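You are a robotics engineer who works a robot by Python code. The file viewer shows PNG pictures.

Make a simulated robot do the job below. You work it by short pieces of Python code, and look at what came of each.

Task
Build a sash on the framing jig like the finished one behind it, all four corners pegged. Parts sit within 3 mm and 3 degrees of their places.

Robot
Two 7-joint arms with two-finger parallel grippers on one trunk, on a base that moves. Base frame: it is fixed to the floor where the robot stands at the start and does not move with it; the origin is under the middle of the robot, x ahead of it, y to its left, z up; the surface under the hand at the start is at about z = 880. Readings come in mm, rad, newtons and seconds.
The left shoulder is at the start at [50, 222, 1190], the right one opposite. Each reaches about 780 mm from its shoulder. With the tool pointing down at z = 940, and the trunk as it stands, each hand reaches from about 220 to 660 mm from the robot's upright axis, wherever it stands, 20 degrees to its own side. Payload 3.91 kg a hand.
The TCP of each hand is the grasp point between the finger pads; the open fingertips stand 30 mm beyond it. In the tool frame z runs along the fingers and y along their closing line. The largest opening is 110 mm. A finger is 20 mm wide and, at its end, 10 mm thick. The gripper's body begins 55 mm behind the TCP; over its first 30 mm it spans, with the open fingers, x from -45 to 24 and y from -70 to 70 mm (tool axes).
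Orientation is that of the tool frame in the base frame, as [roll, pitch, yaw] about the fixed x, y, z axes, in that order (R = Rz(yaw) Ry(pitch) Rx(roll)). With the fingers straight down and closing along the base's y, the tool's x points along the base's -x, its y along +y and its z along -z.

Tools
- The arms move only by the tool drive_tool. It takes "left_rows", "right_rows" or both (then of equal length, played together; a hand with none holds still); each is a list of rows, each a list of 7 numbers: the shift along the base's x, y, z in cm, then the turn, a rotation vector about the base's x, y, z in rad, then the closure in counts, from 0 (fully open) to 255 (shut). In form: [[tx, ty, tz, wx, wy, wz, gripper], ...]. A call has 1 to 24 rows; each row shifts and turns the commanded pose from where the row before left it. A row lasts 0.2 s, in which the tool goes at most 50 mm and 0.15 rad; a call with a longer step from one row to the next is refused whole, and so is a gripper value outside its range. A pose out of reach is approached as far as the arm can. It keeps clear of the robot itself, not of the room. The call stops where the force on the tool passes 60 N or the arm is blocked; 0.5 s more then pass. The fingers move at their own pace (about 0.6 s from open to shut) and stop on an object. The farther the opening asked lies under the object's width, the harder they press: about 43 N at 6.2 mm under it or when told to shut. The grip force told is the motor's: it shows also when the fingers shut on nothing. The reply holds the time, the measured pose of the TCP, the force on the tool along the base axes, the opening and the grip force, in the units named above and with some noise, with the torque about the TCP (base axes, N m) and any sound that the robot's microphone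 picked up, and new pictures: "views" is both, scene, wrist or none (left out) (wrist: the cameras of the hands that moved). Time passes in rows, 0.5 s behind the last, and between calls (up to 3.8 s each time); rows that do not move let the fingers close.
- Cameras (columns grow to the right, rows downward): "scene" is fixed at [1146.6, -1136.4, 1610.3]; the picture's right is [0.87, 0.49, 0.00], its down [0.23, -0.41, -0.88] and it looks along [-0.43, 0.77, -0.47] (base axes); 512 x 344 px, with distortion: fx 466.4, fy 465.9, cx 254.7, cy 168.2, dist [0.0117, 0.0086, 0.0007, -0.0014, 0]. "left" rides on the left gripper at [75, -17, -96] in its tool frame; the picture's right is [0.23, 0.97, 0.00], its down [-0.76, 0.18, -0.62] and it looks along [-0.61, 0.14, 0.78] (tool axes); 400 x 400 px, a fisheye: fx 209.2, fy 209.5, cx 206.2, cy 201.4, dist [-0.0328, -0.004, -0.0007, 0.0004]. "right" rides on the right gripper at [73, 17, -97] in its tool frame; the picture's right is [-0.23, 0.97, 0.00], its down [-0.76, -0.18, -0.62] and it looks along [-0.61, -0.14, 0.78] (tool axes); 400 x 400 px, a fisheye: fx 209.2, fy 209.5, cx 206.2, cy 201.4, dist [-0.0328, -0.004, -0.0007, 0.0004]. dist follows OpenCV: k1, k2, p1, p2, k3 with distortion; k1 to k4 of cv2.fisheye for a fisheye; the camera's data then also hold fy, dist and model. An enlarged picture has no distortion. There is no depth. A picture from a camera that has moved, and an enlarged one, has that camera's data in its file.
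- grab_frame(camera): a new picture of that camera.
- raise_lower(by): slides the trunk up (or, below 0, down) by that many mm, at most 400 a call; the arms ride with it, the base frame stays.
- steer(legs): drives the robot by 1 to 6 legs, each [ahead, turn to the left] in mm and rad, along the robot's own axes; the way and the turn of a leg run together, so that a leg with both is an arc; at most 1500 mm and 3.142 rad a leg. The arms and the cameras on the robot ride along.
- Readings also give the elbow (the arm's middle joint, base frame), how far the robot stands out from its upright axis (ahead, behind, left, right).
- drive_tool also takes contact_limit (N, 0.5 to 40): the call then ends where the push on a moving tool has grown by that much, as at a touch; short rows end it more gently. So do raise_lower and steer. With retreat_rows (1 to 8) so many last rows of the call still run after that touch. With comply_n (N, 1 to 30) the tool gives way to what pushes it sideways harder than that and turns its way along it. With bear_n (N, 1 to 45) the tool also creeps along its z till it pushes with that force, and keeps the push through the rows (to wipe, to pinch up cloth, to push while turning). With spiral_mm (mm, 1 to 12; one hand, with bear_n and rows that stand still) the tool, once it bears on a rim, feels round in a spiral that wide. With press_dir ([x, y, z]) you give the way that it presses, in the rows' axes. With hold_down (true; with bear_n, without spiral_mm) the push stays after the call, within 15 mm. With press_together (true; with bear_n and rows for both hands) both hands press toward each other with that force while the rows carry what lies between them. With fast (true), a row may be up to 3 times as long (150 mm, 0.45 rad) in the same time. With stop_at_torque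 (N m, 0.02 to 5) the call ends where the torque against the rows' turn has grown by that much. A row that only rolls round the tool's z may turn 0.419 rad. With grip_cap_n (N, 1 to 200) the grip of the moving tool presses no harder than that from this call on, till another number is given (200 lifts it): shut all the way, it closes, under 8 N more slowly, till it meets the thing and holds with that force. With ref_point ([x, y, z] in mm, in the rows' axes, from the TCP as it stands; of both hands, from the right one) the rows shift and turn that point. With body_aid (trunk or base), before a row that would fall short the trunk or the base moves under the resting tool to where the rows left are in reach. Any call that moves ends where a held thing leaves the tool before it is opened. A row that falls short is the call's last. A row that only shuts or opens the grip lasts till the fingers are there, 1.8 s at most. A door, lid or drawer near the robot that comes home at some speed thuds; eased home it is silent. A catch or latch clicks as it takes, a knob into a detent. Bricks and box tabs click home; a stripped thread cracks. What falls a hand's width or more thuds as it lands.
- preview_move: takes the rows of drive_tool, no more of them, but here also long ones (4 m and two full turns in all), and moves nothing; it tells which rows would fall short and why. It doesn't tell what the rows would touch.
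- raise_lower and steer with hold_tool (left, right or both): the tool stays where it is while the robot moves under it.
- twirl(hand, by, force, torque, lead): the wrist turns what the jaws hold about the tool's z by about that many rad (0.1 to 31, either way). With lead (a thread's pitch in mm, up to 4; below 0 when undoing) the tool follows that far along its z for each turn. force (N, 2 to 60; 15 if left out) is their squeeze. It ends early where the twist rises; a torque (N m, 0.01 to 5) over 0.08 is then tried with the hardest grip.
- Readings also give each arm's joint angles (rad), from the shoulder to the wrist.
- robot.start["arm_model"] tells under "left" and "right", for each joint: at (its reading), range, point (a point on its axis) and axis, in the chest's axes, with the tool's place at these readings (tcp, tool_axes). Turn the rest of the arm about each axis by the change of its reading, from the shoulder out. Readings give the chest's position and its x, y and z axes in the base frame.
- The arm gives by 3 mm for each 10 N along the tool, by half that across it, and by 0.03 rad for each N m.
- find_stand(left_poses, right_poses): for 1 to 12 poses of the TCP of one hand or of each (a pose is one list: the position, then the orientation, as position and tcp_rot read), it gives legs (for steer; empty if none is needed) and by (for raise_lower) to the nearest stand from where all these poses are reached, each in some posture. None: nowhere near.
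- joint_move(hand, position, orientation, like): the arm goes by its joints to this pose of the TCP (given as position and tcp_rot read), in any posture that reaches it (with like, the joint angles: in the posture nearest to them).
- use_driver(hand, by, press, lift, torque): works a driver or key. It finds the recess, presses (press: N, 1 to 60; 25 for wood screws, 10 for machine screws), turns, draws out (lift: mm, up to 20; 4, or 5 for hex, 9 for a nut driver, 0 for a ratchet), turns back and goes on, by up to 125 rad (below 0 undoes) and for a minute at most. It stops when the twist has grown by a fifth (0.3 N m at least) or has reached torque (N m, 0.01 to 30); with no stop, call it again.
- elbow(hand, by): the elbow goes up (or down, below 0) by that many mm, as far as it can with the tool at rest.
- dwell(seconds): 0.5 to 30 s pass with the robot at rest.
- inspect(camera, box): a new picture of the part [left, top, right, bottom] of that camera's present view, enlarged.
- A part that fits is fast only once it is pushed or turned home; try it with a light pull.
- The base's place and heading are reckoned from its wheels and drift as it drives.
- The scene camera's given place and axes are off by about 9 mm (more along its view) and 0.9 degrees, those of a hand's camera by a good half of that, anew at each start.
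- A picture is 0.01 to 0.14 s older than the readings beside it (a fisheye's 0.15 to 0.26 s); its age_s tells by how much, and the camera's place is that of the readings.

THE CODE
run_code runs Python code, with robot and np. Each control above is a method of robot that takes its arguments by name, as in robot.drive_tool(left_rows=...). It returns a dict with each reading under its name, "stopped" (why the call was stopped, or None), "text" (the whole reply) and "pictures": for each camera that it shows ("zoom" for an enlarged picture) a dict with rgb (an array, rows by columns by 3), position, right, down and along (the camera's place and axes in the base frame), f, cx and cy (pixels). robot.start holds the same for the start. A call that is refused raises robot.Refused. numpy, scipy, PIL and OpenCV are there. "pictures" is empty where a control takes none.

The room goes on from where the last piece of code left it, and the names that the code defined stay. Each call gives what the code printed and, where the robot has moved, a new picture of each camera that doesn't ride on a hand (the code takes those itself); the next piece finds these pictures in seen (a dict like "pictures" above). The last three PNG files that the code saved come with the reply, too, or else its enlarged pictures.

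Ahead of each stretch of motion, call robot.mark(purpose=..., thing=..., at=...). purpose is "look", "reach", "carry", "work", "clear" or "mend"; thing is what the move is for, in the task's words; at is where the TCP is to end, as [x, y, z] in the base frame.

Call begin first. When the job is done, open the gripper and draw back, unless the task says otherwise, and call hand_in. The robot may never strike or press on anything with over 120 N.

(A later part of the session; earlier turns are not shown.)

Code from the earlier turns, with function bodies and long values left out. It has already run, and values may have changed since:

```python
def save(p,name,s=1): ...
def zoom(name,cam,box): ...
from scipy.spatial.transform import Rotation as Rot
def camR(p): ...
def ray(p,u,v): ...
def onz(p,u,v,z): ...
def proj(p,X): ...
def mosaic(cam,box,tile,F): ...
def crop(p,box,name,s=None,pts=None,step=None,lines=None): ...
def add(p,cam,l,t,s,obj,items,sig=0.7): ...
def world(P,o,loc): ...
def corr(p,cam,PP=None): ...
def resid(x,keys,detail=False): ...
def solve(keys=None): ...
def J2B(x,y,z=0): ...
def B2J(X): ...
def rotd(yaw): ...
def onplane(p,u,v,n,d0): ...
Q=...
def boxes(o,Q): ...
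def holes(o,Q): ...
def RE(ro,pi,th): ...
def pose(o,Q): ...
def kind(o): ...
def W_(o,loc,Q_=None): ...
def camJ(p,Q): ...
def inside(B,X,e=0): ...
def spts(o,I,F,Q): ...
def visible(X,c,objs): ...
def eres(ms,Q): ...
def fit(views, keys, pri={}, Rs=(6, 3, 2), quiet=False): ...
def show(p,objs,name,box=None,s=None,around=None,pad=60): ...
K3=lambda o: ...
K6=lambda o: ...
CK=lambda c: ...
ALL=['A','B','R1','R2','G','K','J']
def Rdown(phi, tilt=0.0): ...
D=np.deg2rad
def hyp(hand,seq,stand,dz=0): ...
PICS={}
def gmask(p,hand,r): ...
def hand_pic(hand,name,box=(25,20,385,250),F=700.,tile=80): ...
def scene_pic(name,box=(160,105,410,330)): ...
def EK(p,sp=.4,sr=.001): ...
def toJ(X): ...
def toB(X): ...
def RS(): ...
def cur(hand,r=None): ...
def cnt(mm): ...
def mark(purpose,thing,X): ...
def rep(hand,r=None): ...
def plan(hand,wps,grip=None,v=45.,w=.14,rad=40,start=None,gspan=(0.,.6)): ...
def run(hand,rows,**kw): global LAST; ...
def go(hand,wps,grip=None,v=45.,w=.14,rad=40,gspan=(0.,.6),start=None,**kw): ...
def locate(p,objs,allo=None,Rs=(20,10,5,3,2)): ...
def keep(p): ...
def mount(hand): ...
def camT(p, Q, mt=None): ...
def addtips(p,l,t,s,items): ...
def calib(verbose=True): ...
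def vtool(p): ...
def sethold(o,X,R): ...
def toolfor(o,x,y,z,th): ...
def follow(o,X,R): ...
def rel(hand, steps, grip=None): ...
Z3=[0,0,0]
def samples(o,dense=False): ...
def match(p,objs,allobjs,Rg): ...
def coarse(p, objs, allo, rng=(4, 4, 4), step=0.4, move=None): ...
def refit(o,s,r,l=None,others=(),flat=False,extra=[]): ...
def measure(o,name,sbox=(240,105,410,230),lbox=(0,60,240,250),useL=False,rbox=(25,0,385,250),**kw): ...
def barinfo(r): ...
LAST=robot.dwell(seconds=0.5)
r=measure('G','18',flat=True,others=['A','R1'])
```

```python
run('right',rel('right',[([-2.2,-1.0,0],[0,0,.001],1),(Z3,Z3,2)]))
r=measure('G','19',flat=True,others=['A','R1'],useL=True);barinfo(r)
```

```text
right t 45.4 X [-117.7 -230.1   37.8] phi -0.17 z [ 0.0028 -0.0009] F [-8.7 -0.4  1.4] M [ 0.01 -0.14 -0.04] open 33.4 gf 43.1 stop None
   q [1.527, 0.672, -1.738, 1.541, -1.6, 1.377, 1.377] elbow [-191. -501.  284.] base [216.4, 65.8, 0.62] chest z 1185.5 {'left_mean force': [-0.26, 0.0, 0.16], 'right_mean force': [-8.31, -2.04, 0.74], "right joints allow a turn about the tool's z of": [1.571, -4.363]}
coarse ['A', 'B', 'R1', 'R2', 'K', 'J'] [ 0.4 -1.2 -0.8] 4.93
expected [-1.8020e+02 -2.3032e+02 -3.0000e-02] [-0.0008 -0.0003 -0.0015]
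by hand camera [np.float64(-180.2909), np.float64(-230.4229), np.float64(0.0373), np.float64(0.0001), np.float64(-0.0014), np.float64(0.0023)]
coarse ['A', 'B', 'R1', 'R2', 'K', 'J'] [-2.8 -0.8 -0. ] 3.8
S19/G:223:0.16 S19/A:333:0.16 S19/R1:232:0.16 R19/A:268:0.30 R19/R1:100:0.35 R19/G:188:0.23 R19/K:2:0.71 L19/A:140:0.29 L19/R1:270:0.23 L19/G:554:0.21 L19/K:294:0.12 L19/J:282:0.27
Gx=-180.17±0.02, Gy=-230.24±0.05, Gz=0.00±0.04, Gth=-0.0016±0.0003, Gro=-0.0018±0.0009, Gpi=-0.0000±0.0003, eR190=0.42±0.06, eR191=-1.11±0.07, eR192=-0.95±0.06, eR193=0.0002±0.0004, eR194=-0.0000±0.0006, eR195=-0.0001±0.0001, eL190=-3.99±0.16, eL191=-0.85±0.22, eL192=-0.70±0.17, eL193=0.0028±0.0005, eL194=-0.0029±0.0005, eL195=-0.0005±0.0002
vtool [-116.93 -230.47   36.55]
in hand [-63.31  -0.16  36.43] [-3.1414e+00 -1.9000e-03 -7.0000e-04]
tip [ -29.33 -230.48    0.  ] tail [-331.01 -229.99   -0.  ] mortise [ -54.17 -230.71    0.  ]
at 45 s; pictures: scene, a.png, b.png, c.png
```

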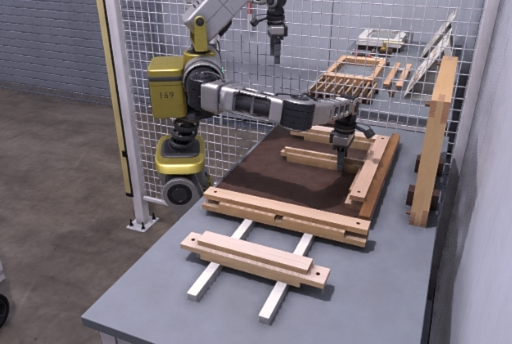

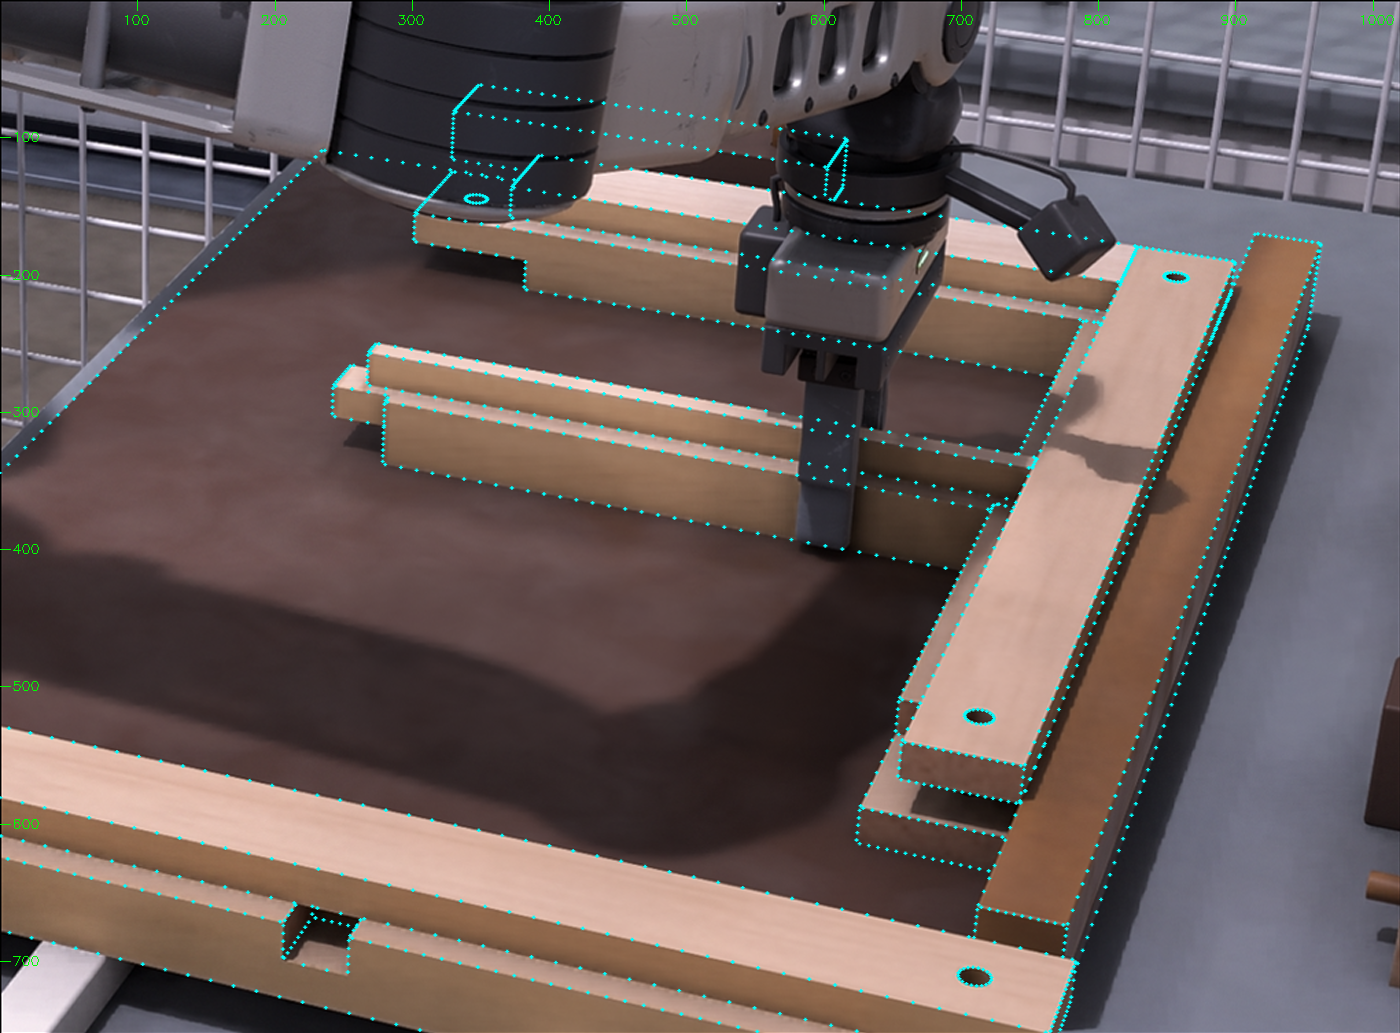

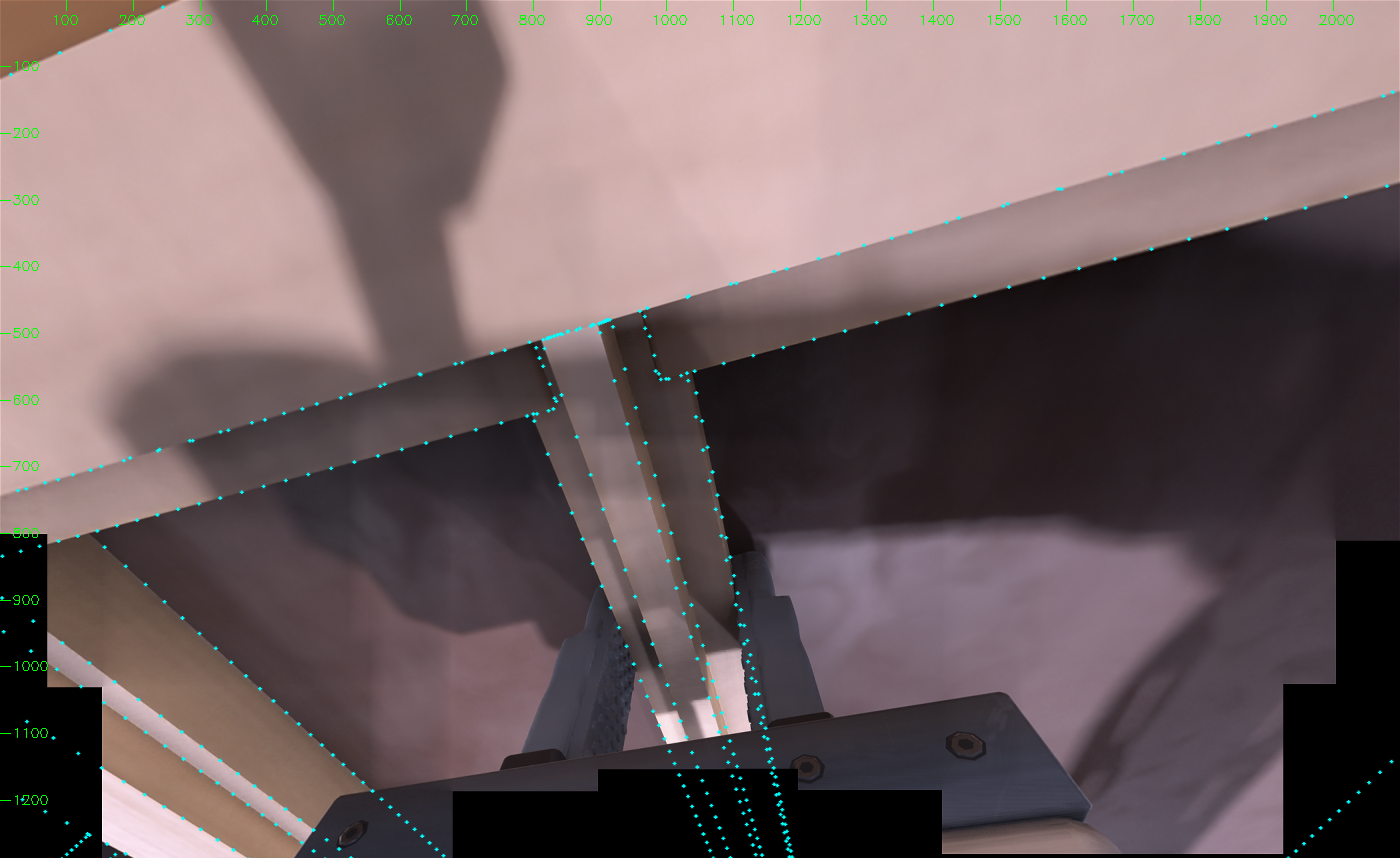

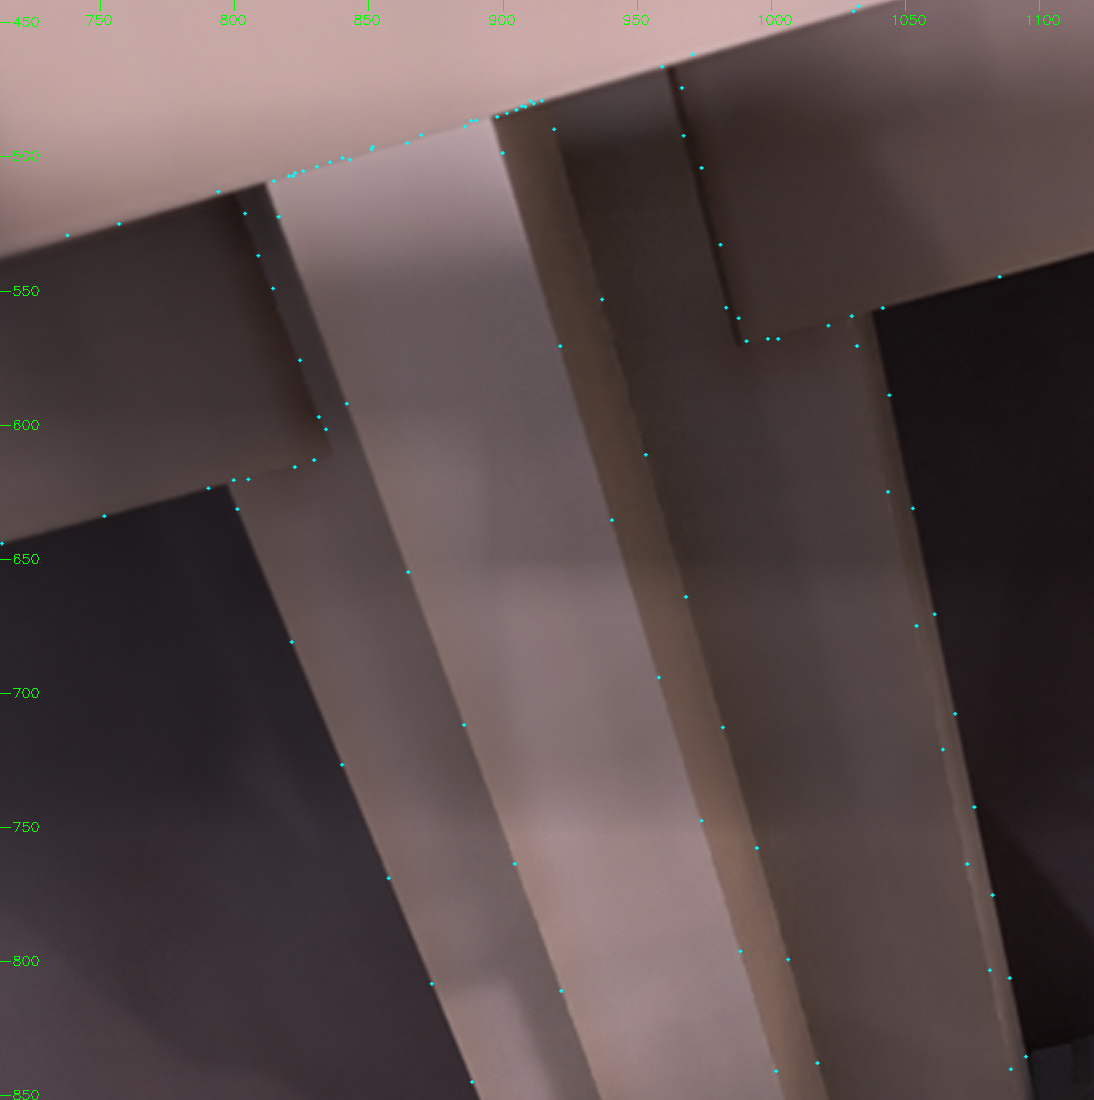

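```python
X0,R0=cur('right')
mark('clear','middle bar',X0+[0,0,70])
run('right',rel('right',[([-2,-1.1,0],Z3,1),(Z3,Z3,1,cnt(56))]))
c=W_('R2',[0,-27,0]); print(c)
mark('reach','second rail of the sash',c+[0,0,37])
def go(hand,wps,grip=None,v=45.,w=.14,rad=40,gspan=(0.,.6),start=None,settle=2,**kw):
    rows=plan(hand,wps,grip,v,w,rad,start,gspan)
    pv=rows if len(rows)<=24 else [list(np.array(a[:3])+b[:3])+list((Rot.from_rotvec(b[3:6])*Rot.from_rotvec(a[3:6])).as_rotvec())+[b[6]] for a,b in zip(rows[::2],(rows+[[0]*6+[rows[-1][6]]])[1::2])]
    t=robot.preview_move(**{hand+'_rows':pv})['text']; print(len(rows),'rows')
    if 'every row' not in t: raise Exception(t)
    return run(hand,rows+[[0]*6+[rows[-1][6]]]*settle,**kw)
X0,R0=cur('right')
go('right',[(X0+[-2,0,80],None),(c+[0,30,115],Rdown(Q['R2th'])),(c+[0,0,88],None)],grip=cnt(78),v=48,rad=30,gspan=(.2,.7))
R20=hand_pic('right','R20'); S20=scene_pic('S20'); L20=hand_pic('left','L20',box=(0,60,240,250))
def loc2(p,objs=None):
    pr=EK(p,2,.003); coarse(p,objs or ALL,ALL); fit([(p,objs or ALL,ALL)],list(pr),pr,Rs=(6,4,3)); return pr
pl=loc2(L20); Q.update(Gz=0,Gro=0,Gpi=0)
fit([(S20,['R1','A','G'],ALL),(L20,ALL)],K3('R1')+K3('A')+K3('G')+list(pl),pl,Rs=(5,3,2))
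loc2(R20);keep(R20); show(R20,ALL,'a.png'); show(L20,ALL,'b.png'); print(vtool(R20)[0])
```

```text
right t 46.2 X [-116.2 -231.8   37.3] phi -0.17 z [ 0.0028 -0.0009] F [-0.2 -0.5 -0.5] M [-0.   -0.01  0.  ] open 56.4 gf 0.0 stop None
   q [1.525, 0.677, -1.738, 1.543, -1.604, 1.375, 1.375] elbow [-189. -503.  284.] base [216.5, 65.8, 0.62] chest z 1186.4 {"right joints allow a turn about the tool's z of": [1.571, -4.363]}
[-190.59773196 -810.35390445    8.00195386]
16 rows
right t 50.0 X [-190.  -811.    94.4] phi -0.62 z [ 0.0038 -0.001 ] F [-0.6  0.8  1. ] M [-0.02  0.01  0.  ] open 77.5 gf 0.1 stop None
   q [1.74, 2.103, -1.67, 1.52, -1.66, 1.611, -0.072] elbow [-474. -770.  273.] base [216.4, 65.8, 0.62] chest z 1187.8 {'left_mean force': [0.26, 0.12, 0.02], 'right_mean force': [-0.47, -0.51, -0.15], "right joints allow a turn about the tool's z of": [2.967, -2.793]}
coarse ['A', 'B', 'R1', 'R2', 'G', 'K', 'J'] [-0.4 -1.2 -0. ] 4.64
L20/A:225:0.20 L20/R1:272:0.19 L20/G:645:0.20 L20/K:294:0.12 L20/J:306:0.25
eL200=-1.61±0.11, eL201=-1.56±0.19, eL202=0.13±0.10, eL203=0.0019±0.0004, eL204=-0.0027±0.0003, eL205=-0.0016±0.0002
S20/R1:290:0.12 S20/A:327:0.09 S20/G:236:0.14 L20/A:220:0.21 L20/R1:253:0.16 L20/G:626:0.18 L20/K:279:0.12 L20/J:289:0.22
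R1x=-180.15±0.06, R1y=-0.22±0.09, R1th=-0.0001±0.0008, Ax=-0.13±0.04, Ay=-230.46±0.11, Ath=-1.5709±0.0003, Gx=-180.12±0.08, Gy=-230.14±0.07, Gth=-0.0006±0.0005, eL200=-1.68±0.18, eL201=-2.06±0.32, eL202=0.35±0.22, eL203=0.0027±0.0006, eL204=-0.0026±0.0005, eL205=-0.0009±0.0003
coarse ['A', 'B', 'R1', 'R2', 'G', 'K', 'J'] [ 2.  -0.  -1.2] 4.99
R20/B:282:0.13 R20/R2:245:0.15
eR200=2.46±0.14, eR201=-0.34±0.06, eR202=-1.15±0.09, eR203=0.0015±0.0004, eR204=0.0020±0.0005, eR205=0.0008±0.0003
[-188.17797964 -811.03232052   94.17104567]
at 50 s; pictures: scene, a.png, b.png
```

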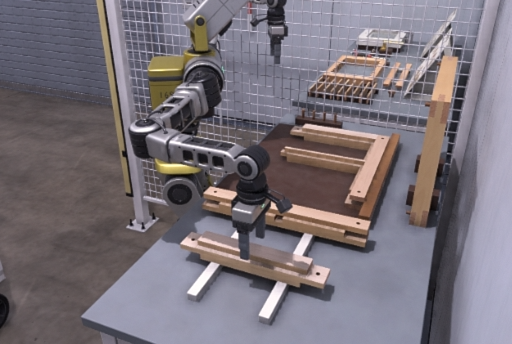

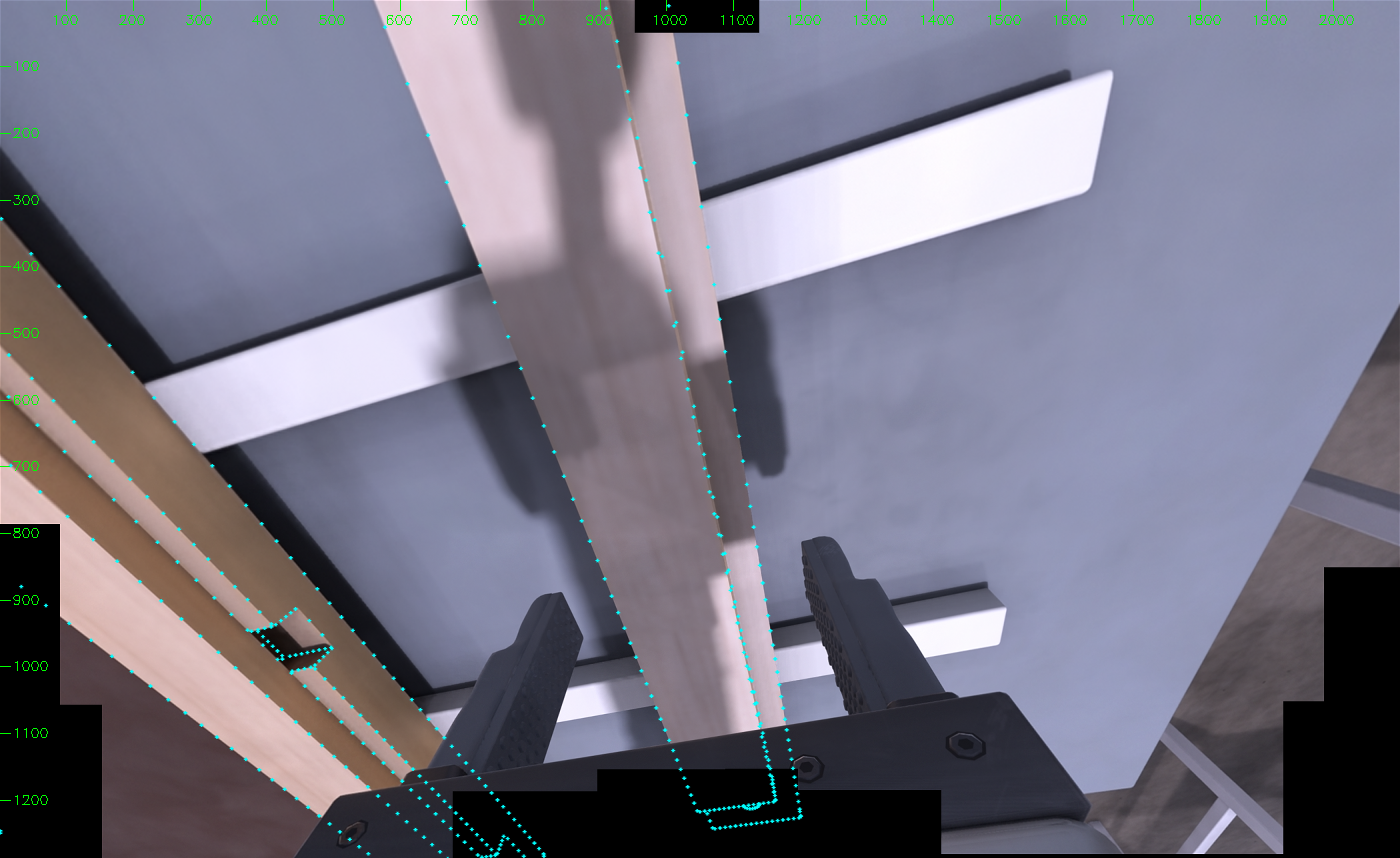

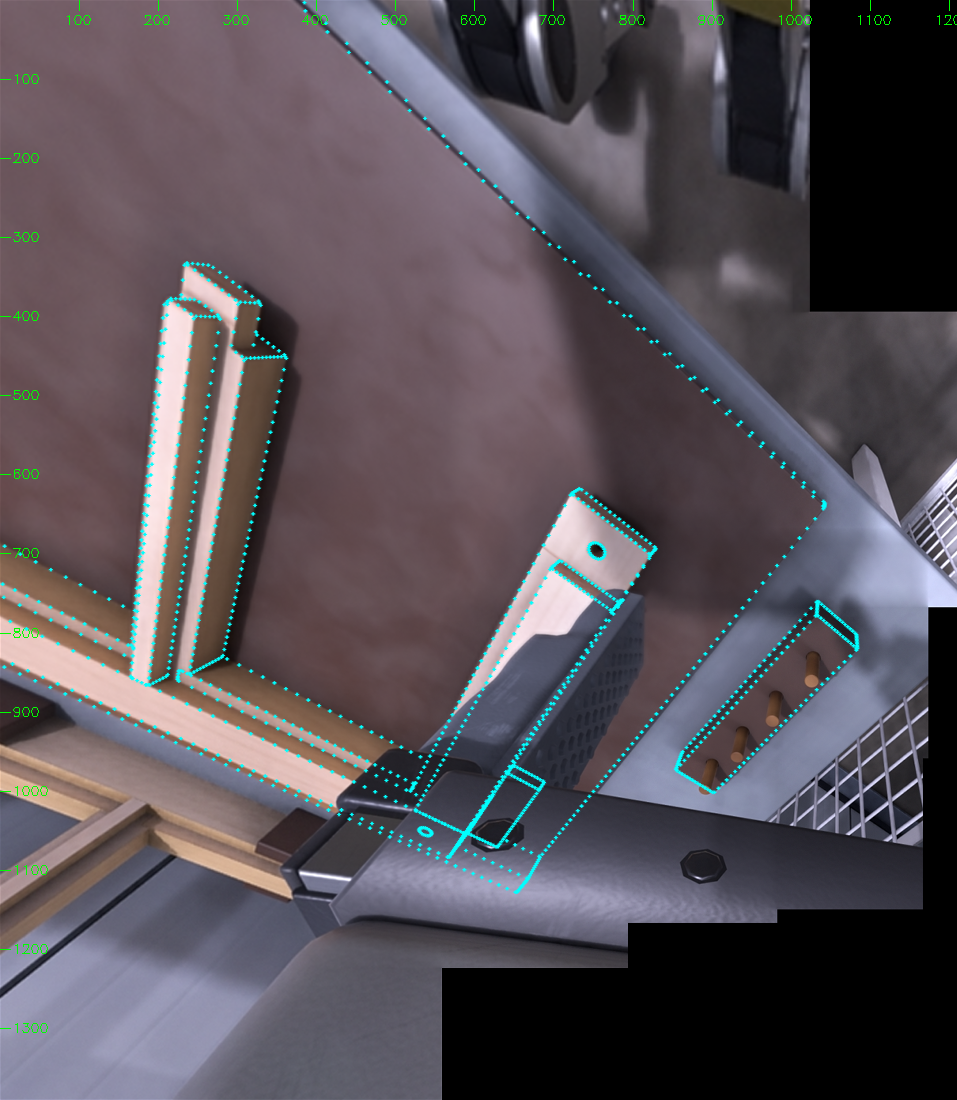

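```python
Xv,Rv=vtool(R20); c=W_('R2',[0,-27,0])
run('right',plan('right',[(c+[0,0,37],Rdown(Q['R2th']))],v=25,start=(Xv,Rv))+[[0]*6+[255]])
R21=hand_pic('right','R21'); S21=scene_pic('S21',(160,200,380,320))
pr=loc2(R21)
fit([(S21,['R2'],ALL),(R21,ALL)],K3('R2')+list(pr),pr,Rs=(6,3,2)); sethold('R2',*vtool(R21))
assert 52<LAST['right_opening']<55
X0,R0=cur('right'); X1,R1_=toolfor('R2',-243,-461.5,12,np.pi)
mark('carry','second rail to the right slot of the stile',X1)
wps=[(X0+[0,0,25],Rdown(D(1))),(X0+[0,25,78],Rdown(D(28))),([-215,-530,122],Rdown(D(140))),([-243,-440,98],Rdown(D(169))),(X1,R1_)]
print(len(plan('right',wps,v=40,w=.149,rad=25)))
go('right',wps,v=40,w=.149,rad=25)
r=measure('R2','22',sbox=(210,105,410,240),useL=True)
```

```text
right t 52.1 X [-192.1 -809.4   45.8] phi -0.62 z [ 0.0017 -0.0029] F [-0.2  0.2 -0. ] M [-0.08 -0.1  -0.01] open 53.8 gf 42.9 stop None
   q [1.77, 2.108, -1.843, 1.511, -1.67, 1.463, -0.068] elbow [-477. -767.  270.] base [216.4, 65.8, 0.62] chest z 1188.7 {"right joints allow a turn about the tool's z of": [2.967, -2.793]}
coarse ['A', 'B', 'R1', 'R2', 'G', 'K', 'J'] [ 2. -0. -0.] 4.33
R21/B:151:0.14 R21/R2:158:0.14
eR210=1.98±0.15, eR211=-0.16±0.04, eR212=-0.16±0.07, eR213=0.0016±0.0004, eR214=0.0008±0.0007, eR215=-0.0000±0.0004
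S21/R2:387:0.13 R21/B:151:0.13 R21/R2:158:0.14
R2x=-190.37±0.04, R2y=-783.38±0.04, R2th=-0.0110±0.0004, eR210=1.82±0.18, eR211=-0.25±0.08, eR212=-0.17±0.07, eR213=0.0018±0.0004, eR214=0.0004±0.0008, eR215=-0.0006±0.0005
in hand [  0.55 -27.17  36.99] [-3.1398e+00 -2.0000e-03 -1.0000e-04]
24
24 rows
right t 58.4 X [-241.2 -435.5   51. ] phi 179.58 z [-0.0042  0.0003] F [ 0.4 -0.3 -3.8] M [ 0.04 -0.01  0.02] open 53.8 gf 43.5 stop None
   q [1.499, 1.496, -1.751, 2.374, -1.752, 1.403, -1.742] elbow [-312. -709.  294.] base [216.4, 65.8, 0.62] chest z 1188.6 {'left_mean force': [-0.08, 0.18, -0.21], 'right_mean force': [-0.4, -0.39, -3.07], "right joints allow a turn about the tool's z of": [4.712, -1.222]}
coarse ['A', 'B', 'R1', 'G', 'K', 'J'] [-3.6 -0.4 -0.4] 4.28
expected [-243.29 -462.81   13.68] [ 2.3000e-03 -3.4000e-03  3.1347e+00]
by hand camera [np.float64(-243.2943), np.float64(-462.7392), np.float64(13.5957), np.float64(3.1344), np.float64(0.0005), np.float64(-0.005)]
coarse ['A', 'B', 'R1', 'G', 'K', 'J'] [-0.4 -1.2 -0. ] 4.65
S22/R2:324:0.14 R22/B:83:0.08 R22/R2:163:0.09 R22/G:72:0.17 R22/J:50:0.14 L22/A:222:0.24 L22/R1:274:0.19 L22/G:641:0.21 L22/K:287:0.12 L22/J:307:0.26
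R2x=-244.19±0.06, R2y=-462.79±0.09, R2z=13.72±0.06, R2th=3.1345±0.0005, R2ro=0.0006±0.0013, R2pi=-0.0025±0.0004, eR220=-0.07±1.49, eR221=-0.87±0.10, eR222=-0.07±0.04, eR223=0.0017±0.0004, eR224=0.0019±0.0004, eR225=-0.0013±0.0005, eL220=-1.69±0.11, eL221=-2.12±0.19, eL222=0.26±0.10, eL223=0.0030±0.0004, eL224=-0.0026±0.0003, eL225=-0.0009±0.0002
vtool [-242.41 -435.68   50.65]
in hand [  1.4  -27.11  36.95] [-3.1414e+00 -2.6000e-03  1.0000e-04]
at 58 s; pictures: scene, a.png, b.png, c.png
```

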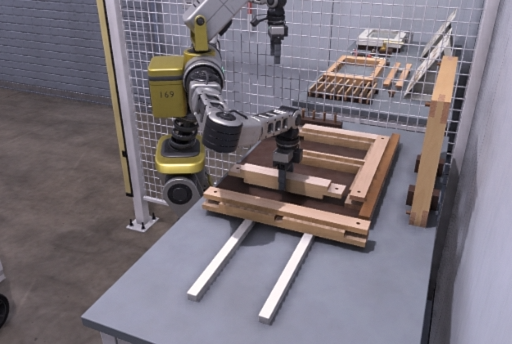

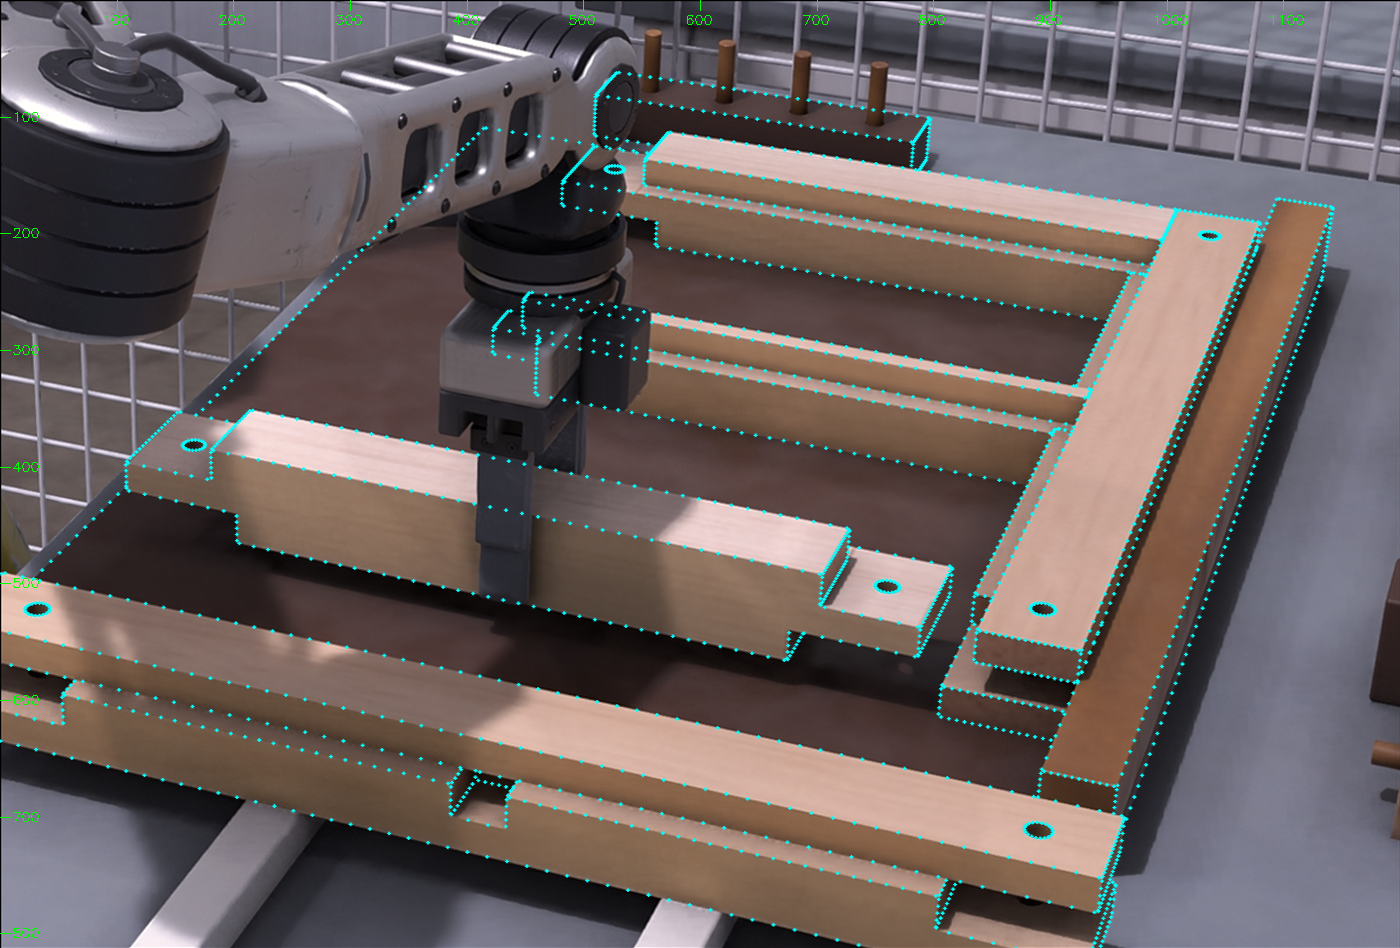

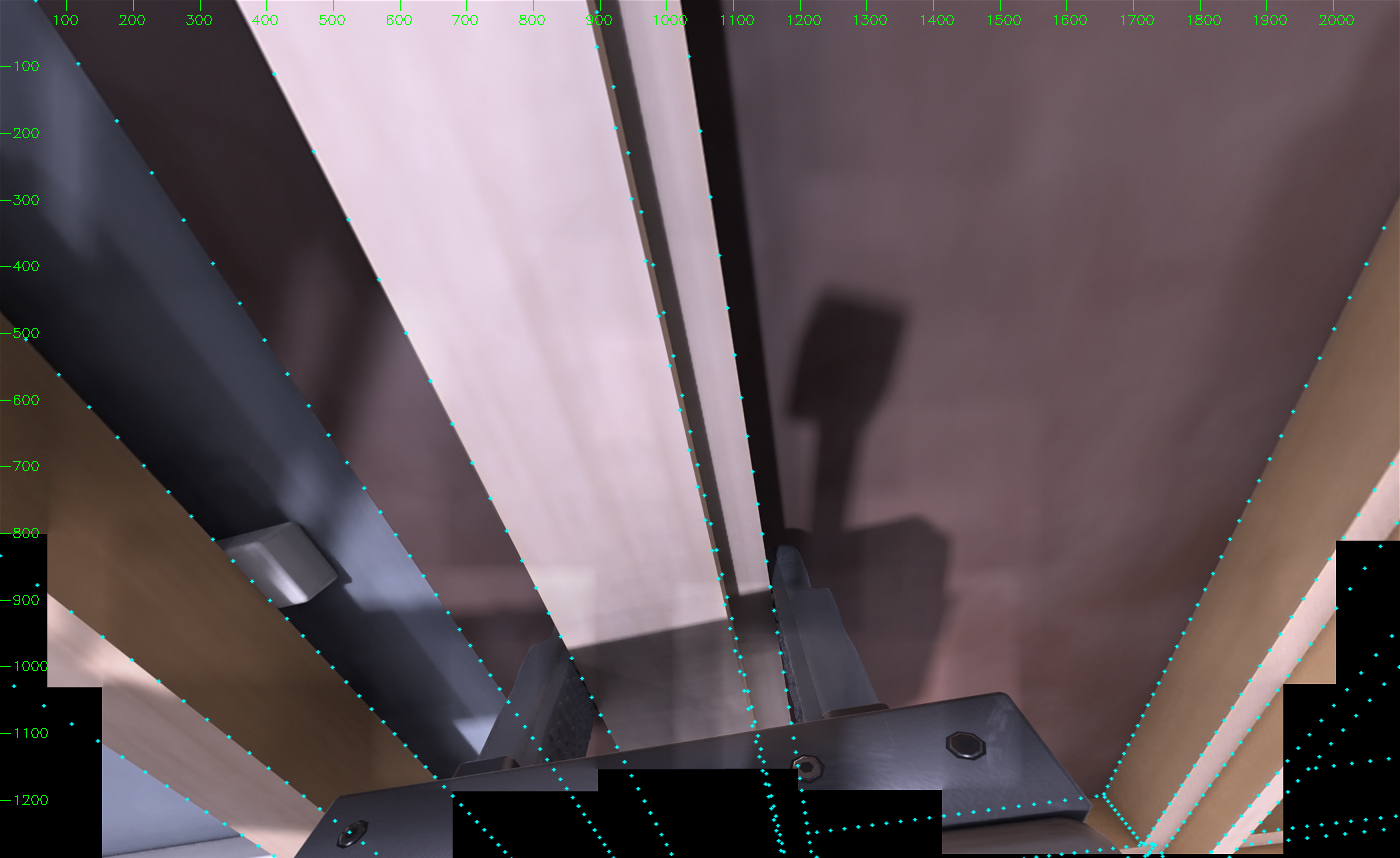

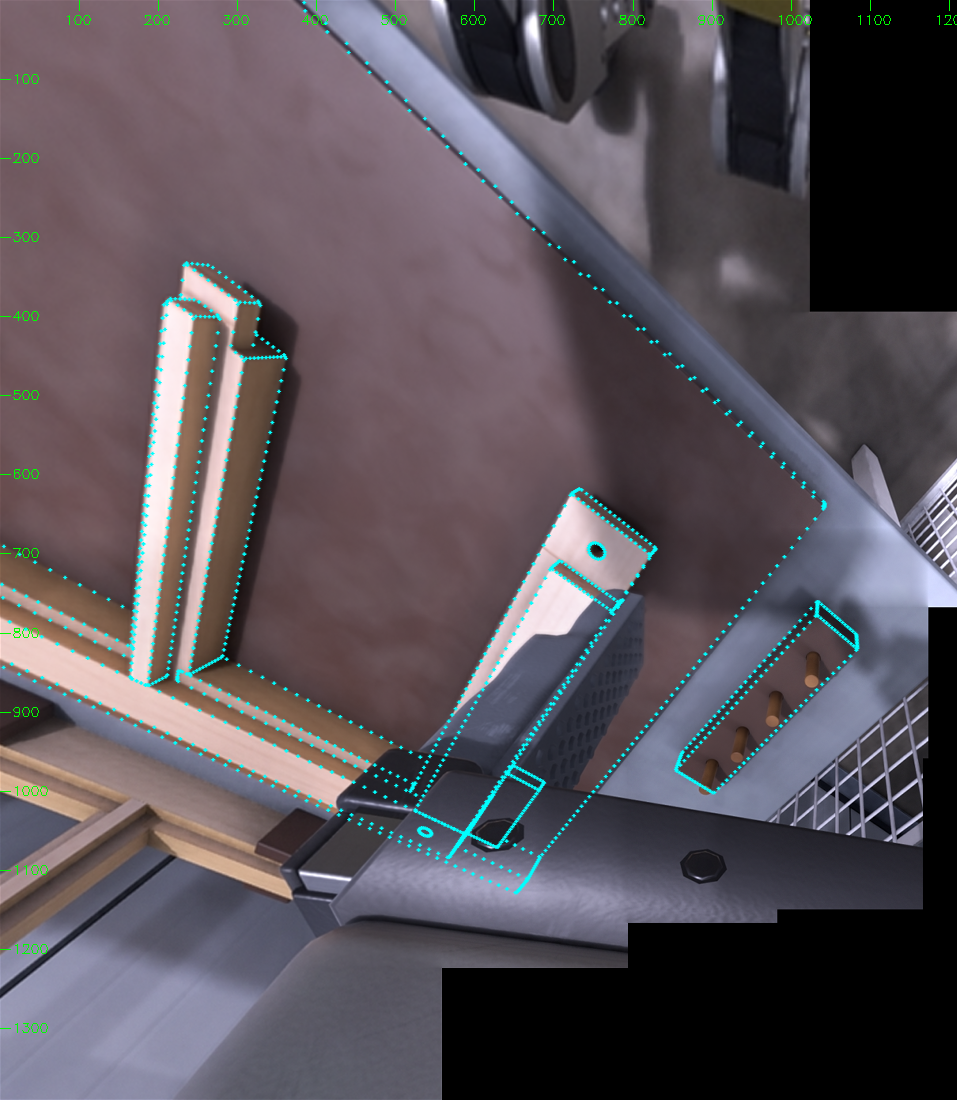

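```python
mark('work','second rail into the stile',[-179,-433.6,37])
run('right',rel('right',[([11,0.8,-12],[0,0,.007],4),([5,0.1,-2.9],Z3,2),([24,0,0],Z3,5),([22,1.0,0],Z3,5),(Z3,Z3,1)]),contact_limit=15)
r=measure('R2','23',sbox=(210,105,410,240),flat=True,others=['A','G','R1'],extra=K3('A'))
```

```text
right t 62.1 X [-180.6 -434.6   37.3] phi -179.9 z [-0.0052  0.0003] F [-3.3 -0.4  3. ] M [ 0.02  0.08 -0.02] open 53.8 gf 42.9 stop None
   q [1.557, 1.405, -1.826, 2.131, -1.712, 1.346, -1.901] elbow [-291. -692.  295.] base [216.4, 65.8, 0.62] chest z 1188.8 {"right joints allow a turn about the tool's z of": [4.887, -1.047]}
coarse ['A', 'B', 'R1', 'G', 'K', 'J'] [-4.  -0.  -0.4] 4.36
expected [-1.8387e+02 -4.6103e+02  1.8000e-01] [-2.8000e-03 -2.4000e-03 -3.1407e+00]
by hand camera [np.float64(-183.8731), np.float64(-460.9633), np.float64(0.0644), np.float64(-3.1402), np.float64(-0.0038), np.float64(-0.0019)]
S23/R2:268:0.20 S23/A:313:0.12 S23/G:193:0.14 S23/R1:189:0.16 R23/B:62:0.12 R23/R2:161:0.08 R23/G:40:0.31 R23/J:49:0.28
R2x=-183.63±0.06, R2y=-460.80±0.08, R2z=0.09±0.04, R2th=-3.1383±0.0005, R2ro=-0.0029±0.0011, R2pi=0.0001±0.0003, Ax=-0.12±0.04, Ay=-230.34±0.12, Ath=-1.5709±0.0003, eR230=-0.08±1.50, eR231=-0.26±0.10, eR232=-0.55±0.05, eR233=0.0010±0.0004, eR234=-0.0016±0.0005, eR235=0.0002±0.0006
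vtool [-182.27 -433.85   37.18]
in hand [  1.27 -27.02  37.04] [ 3.1408e+00 -4.1000e-03 -8.0000e-04]
at 62 s; pictures: scene, a.png, b.png
```

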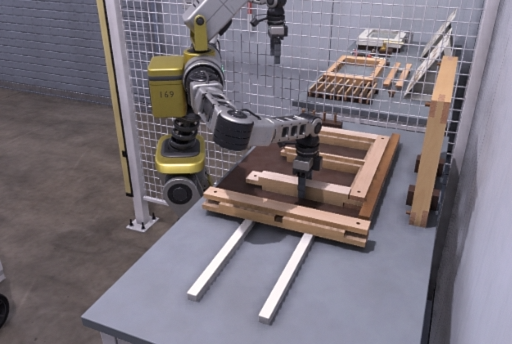

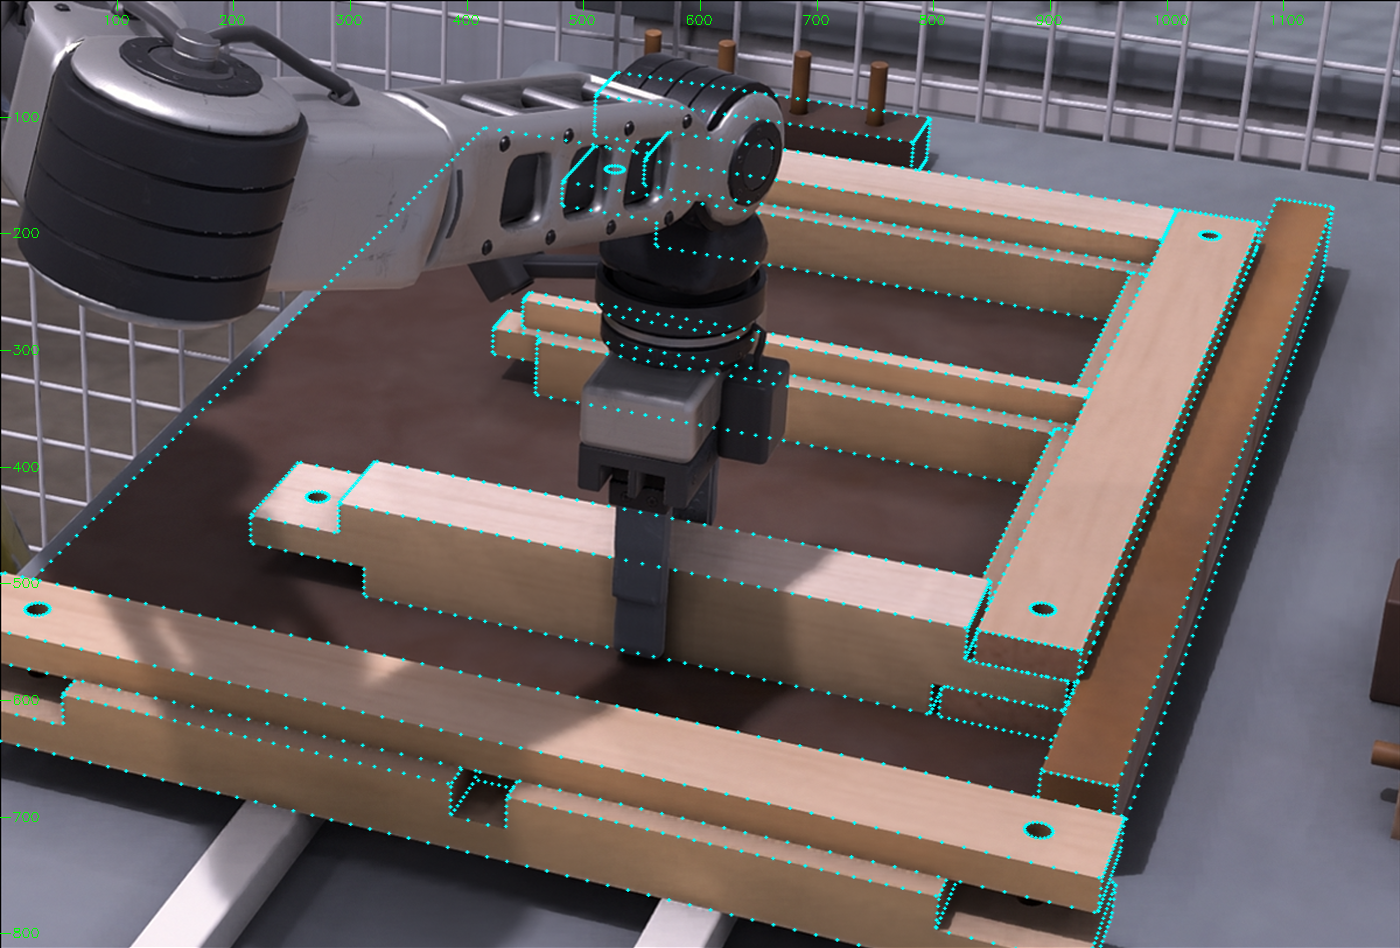

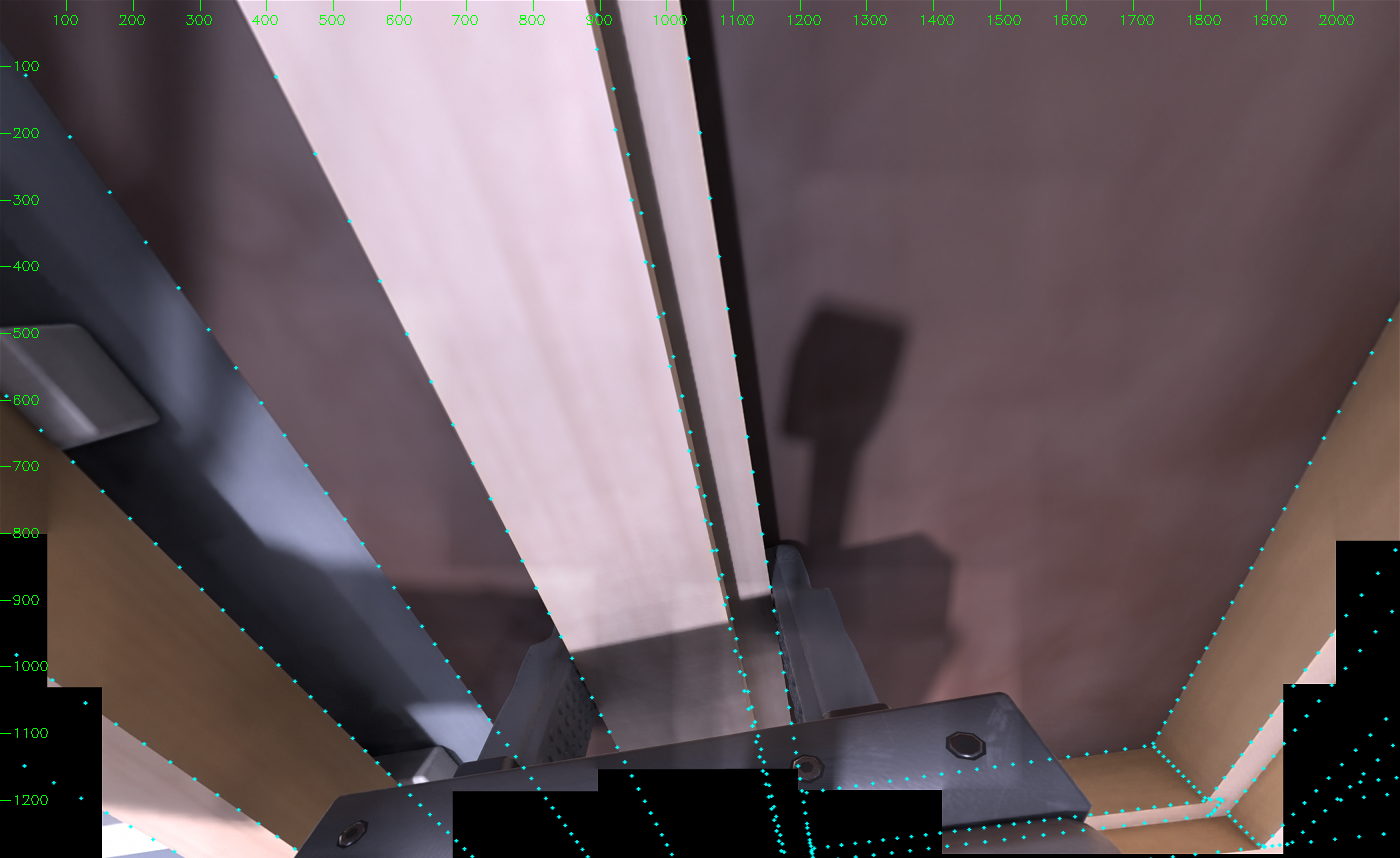

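```python
run('right',rel('right',[([7,0,0.2],Z3,3),(Z3,Z3,2)]),contact_limit=20)
r=measure('R2','24',sbox=(210,105,410,240),flat=True,others=['A','G','R1'],extra=K3('A'))
s=PICS['S24'];u=proj(camJ(s,Q),np.array([-30,-460,25.]))[0];crop(s,[u[0]-110,u[1]-90,u[0]+110,u[1]+70],'b.png',s=5)
```

```text
right t 63.3 X [-177.7 -432.7   38. ] phi 179.98 z [-0.0072  0.0003] F [-10.9  -0.6   0.9] M [ 0.05 -0.15 -0.17] open 53.8 gf 42.7 stop None
   q [1.555, 1.396, -1.822, 2.112, -1.705, 1.346, -1.911] elbow [-285. -694.  295.] base [216.3, 65.7, 0.62] chest z 1189.6 {'left_mean force': [-0.02, -0.12, 0.02], 'right_mean force': [-10.73, -0.73, 1.46], "right joints allow a turn about the tool's z of": [4.887, -1.047]}
coarse ['A', 'B', 'R1', 'G', 'K', 'J'] [-3.6 -0.8 -0.4] 4.34
expected [-1.7822e+02 -4.6052e+02  1.1000e-01] [-3.3000e-03 -1.9000e-03  3.1414e+00]
by hand camera [np.float64(-178.2183), np.float64(-460.5188), np.float64(0.06), np.float64(3.1412), np.float64(-0.0036), np.float64(-0.002)]
S24/R2:253:0.21 S24/A:313:0.12 S24/G:193:0.14 S24/R1:193:0.16 R24/B:58:0.14 R24/R2:159:0.07 R24/G:34:0.22 R24/J:47:0.24
R2x=-179.93±0.07, R2y=-460.37±0.08, R2z=0.10±0.04, R2th=3.1428±0.0006, R2ro=-0.0027±0.0011, R2pi=0.0000±0.0003, Ax=-0.12±0.04, Ay=-230.25±0.12, Ath=-1.5709±0.0003, eR240=-0.03±1.50, eR241=-0.94±0.10, eR242=-0.66±0.05, eR243=0.0006±0.0004, eR244=-0.0008±0.0005, eR245=0.0000±0.0006
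vtool [-176.61 -433.42   37.19]
in hand [  3.13 -27.02  37.07] [ 3.1406e+00 -5.3000e-03 -8.0000e-04]
at 63 s; pictures: scene, a.png, b.png
```

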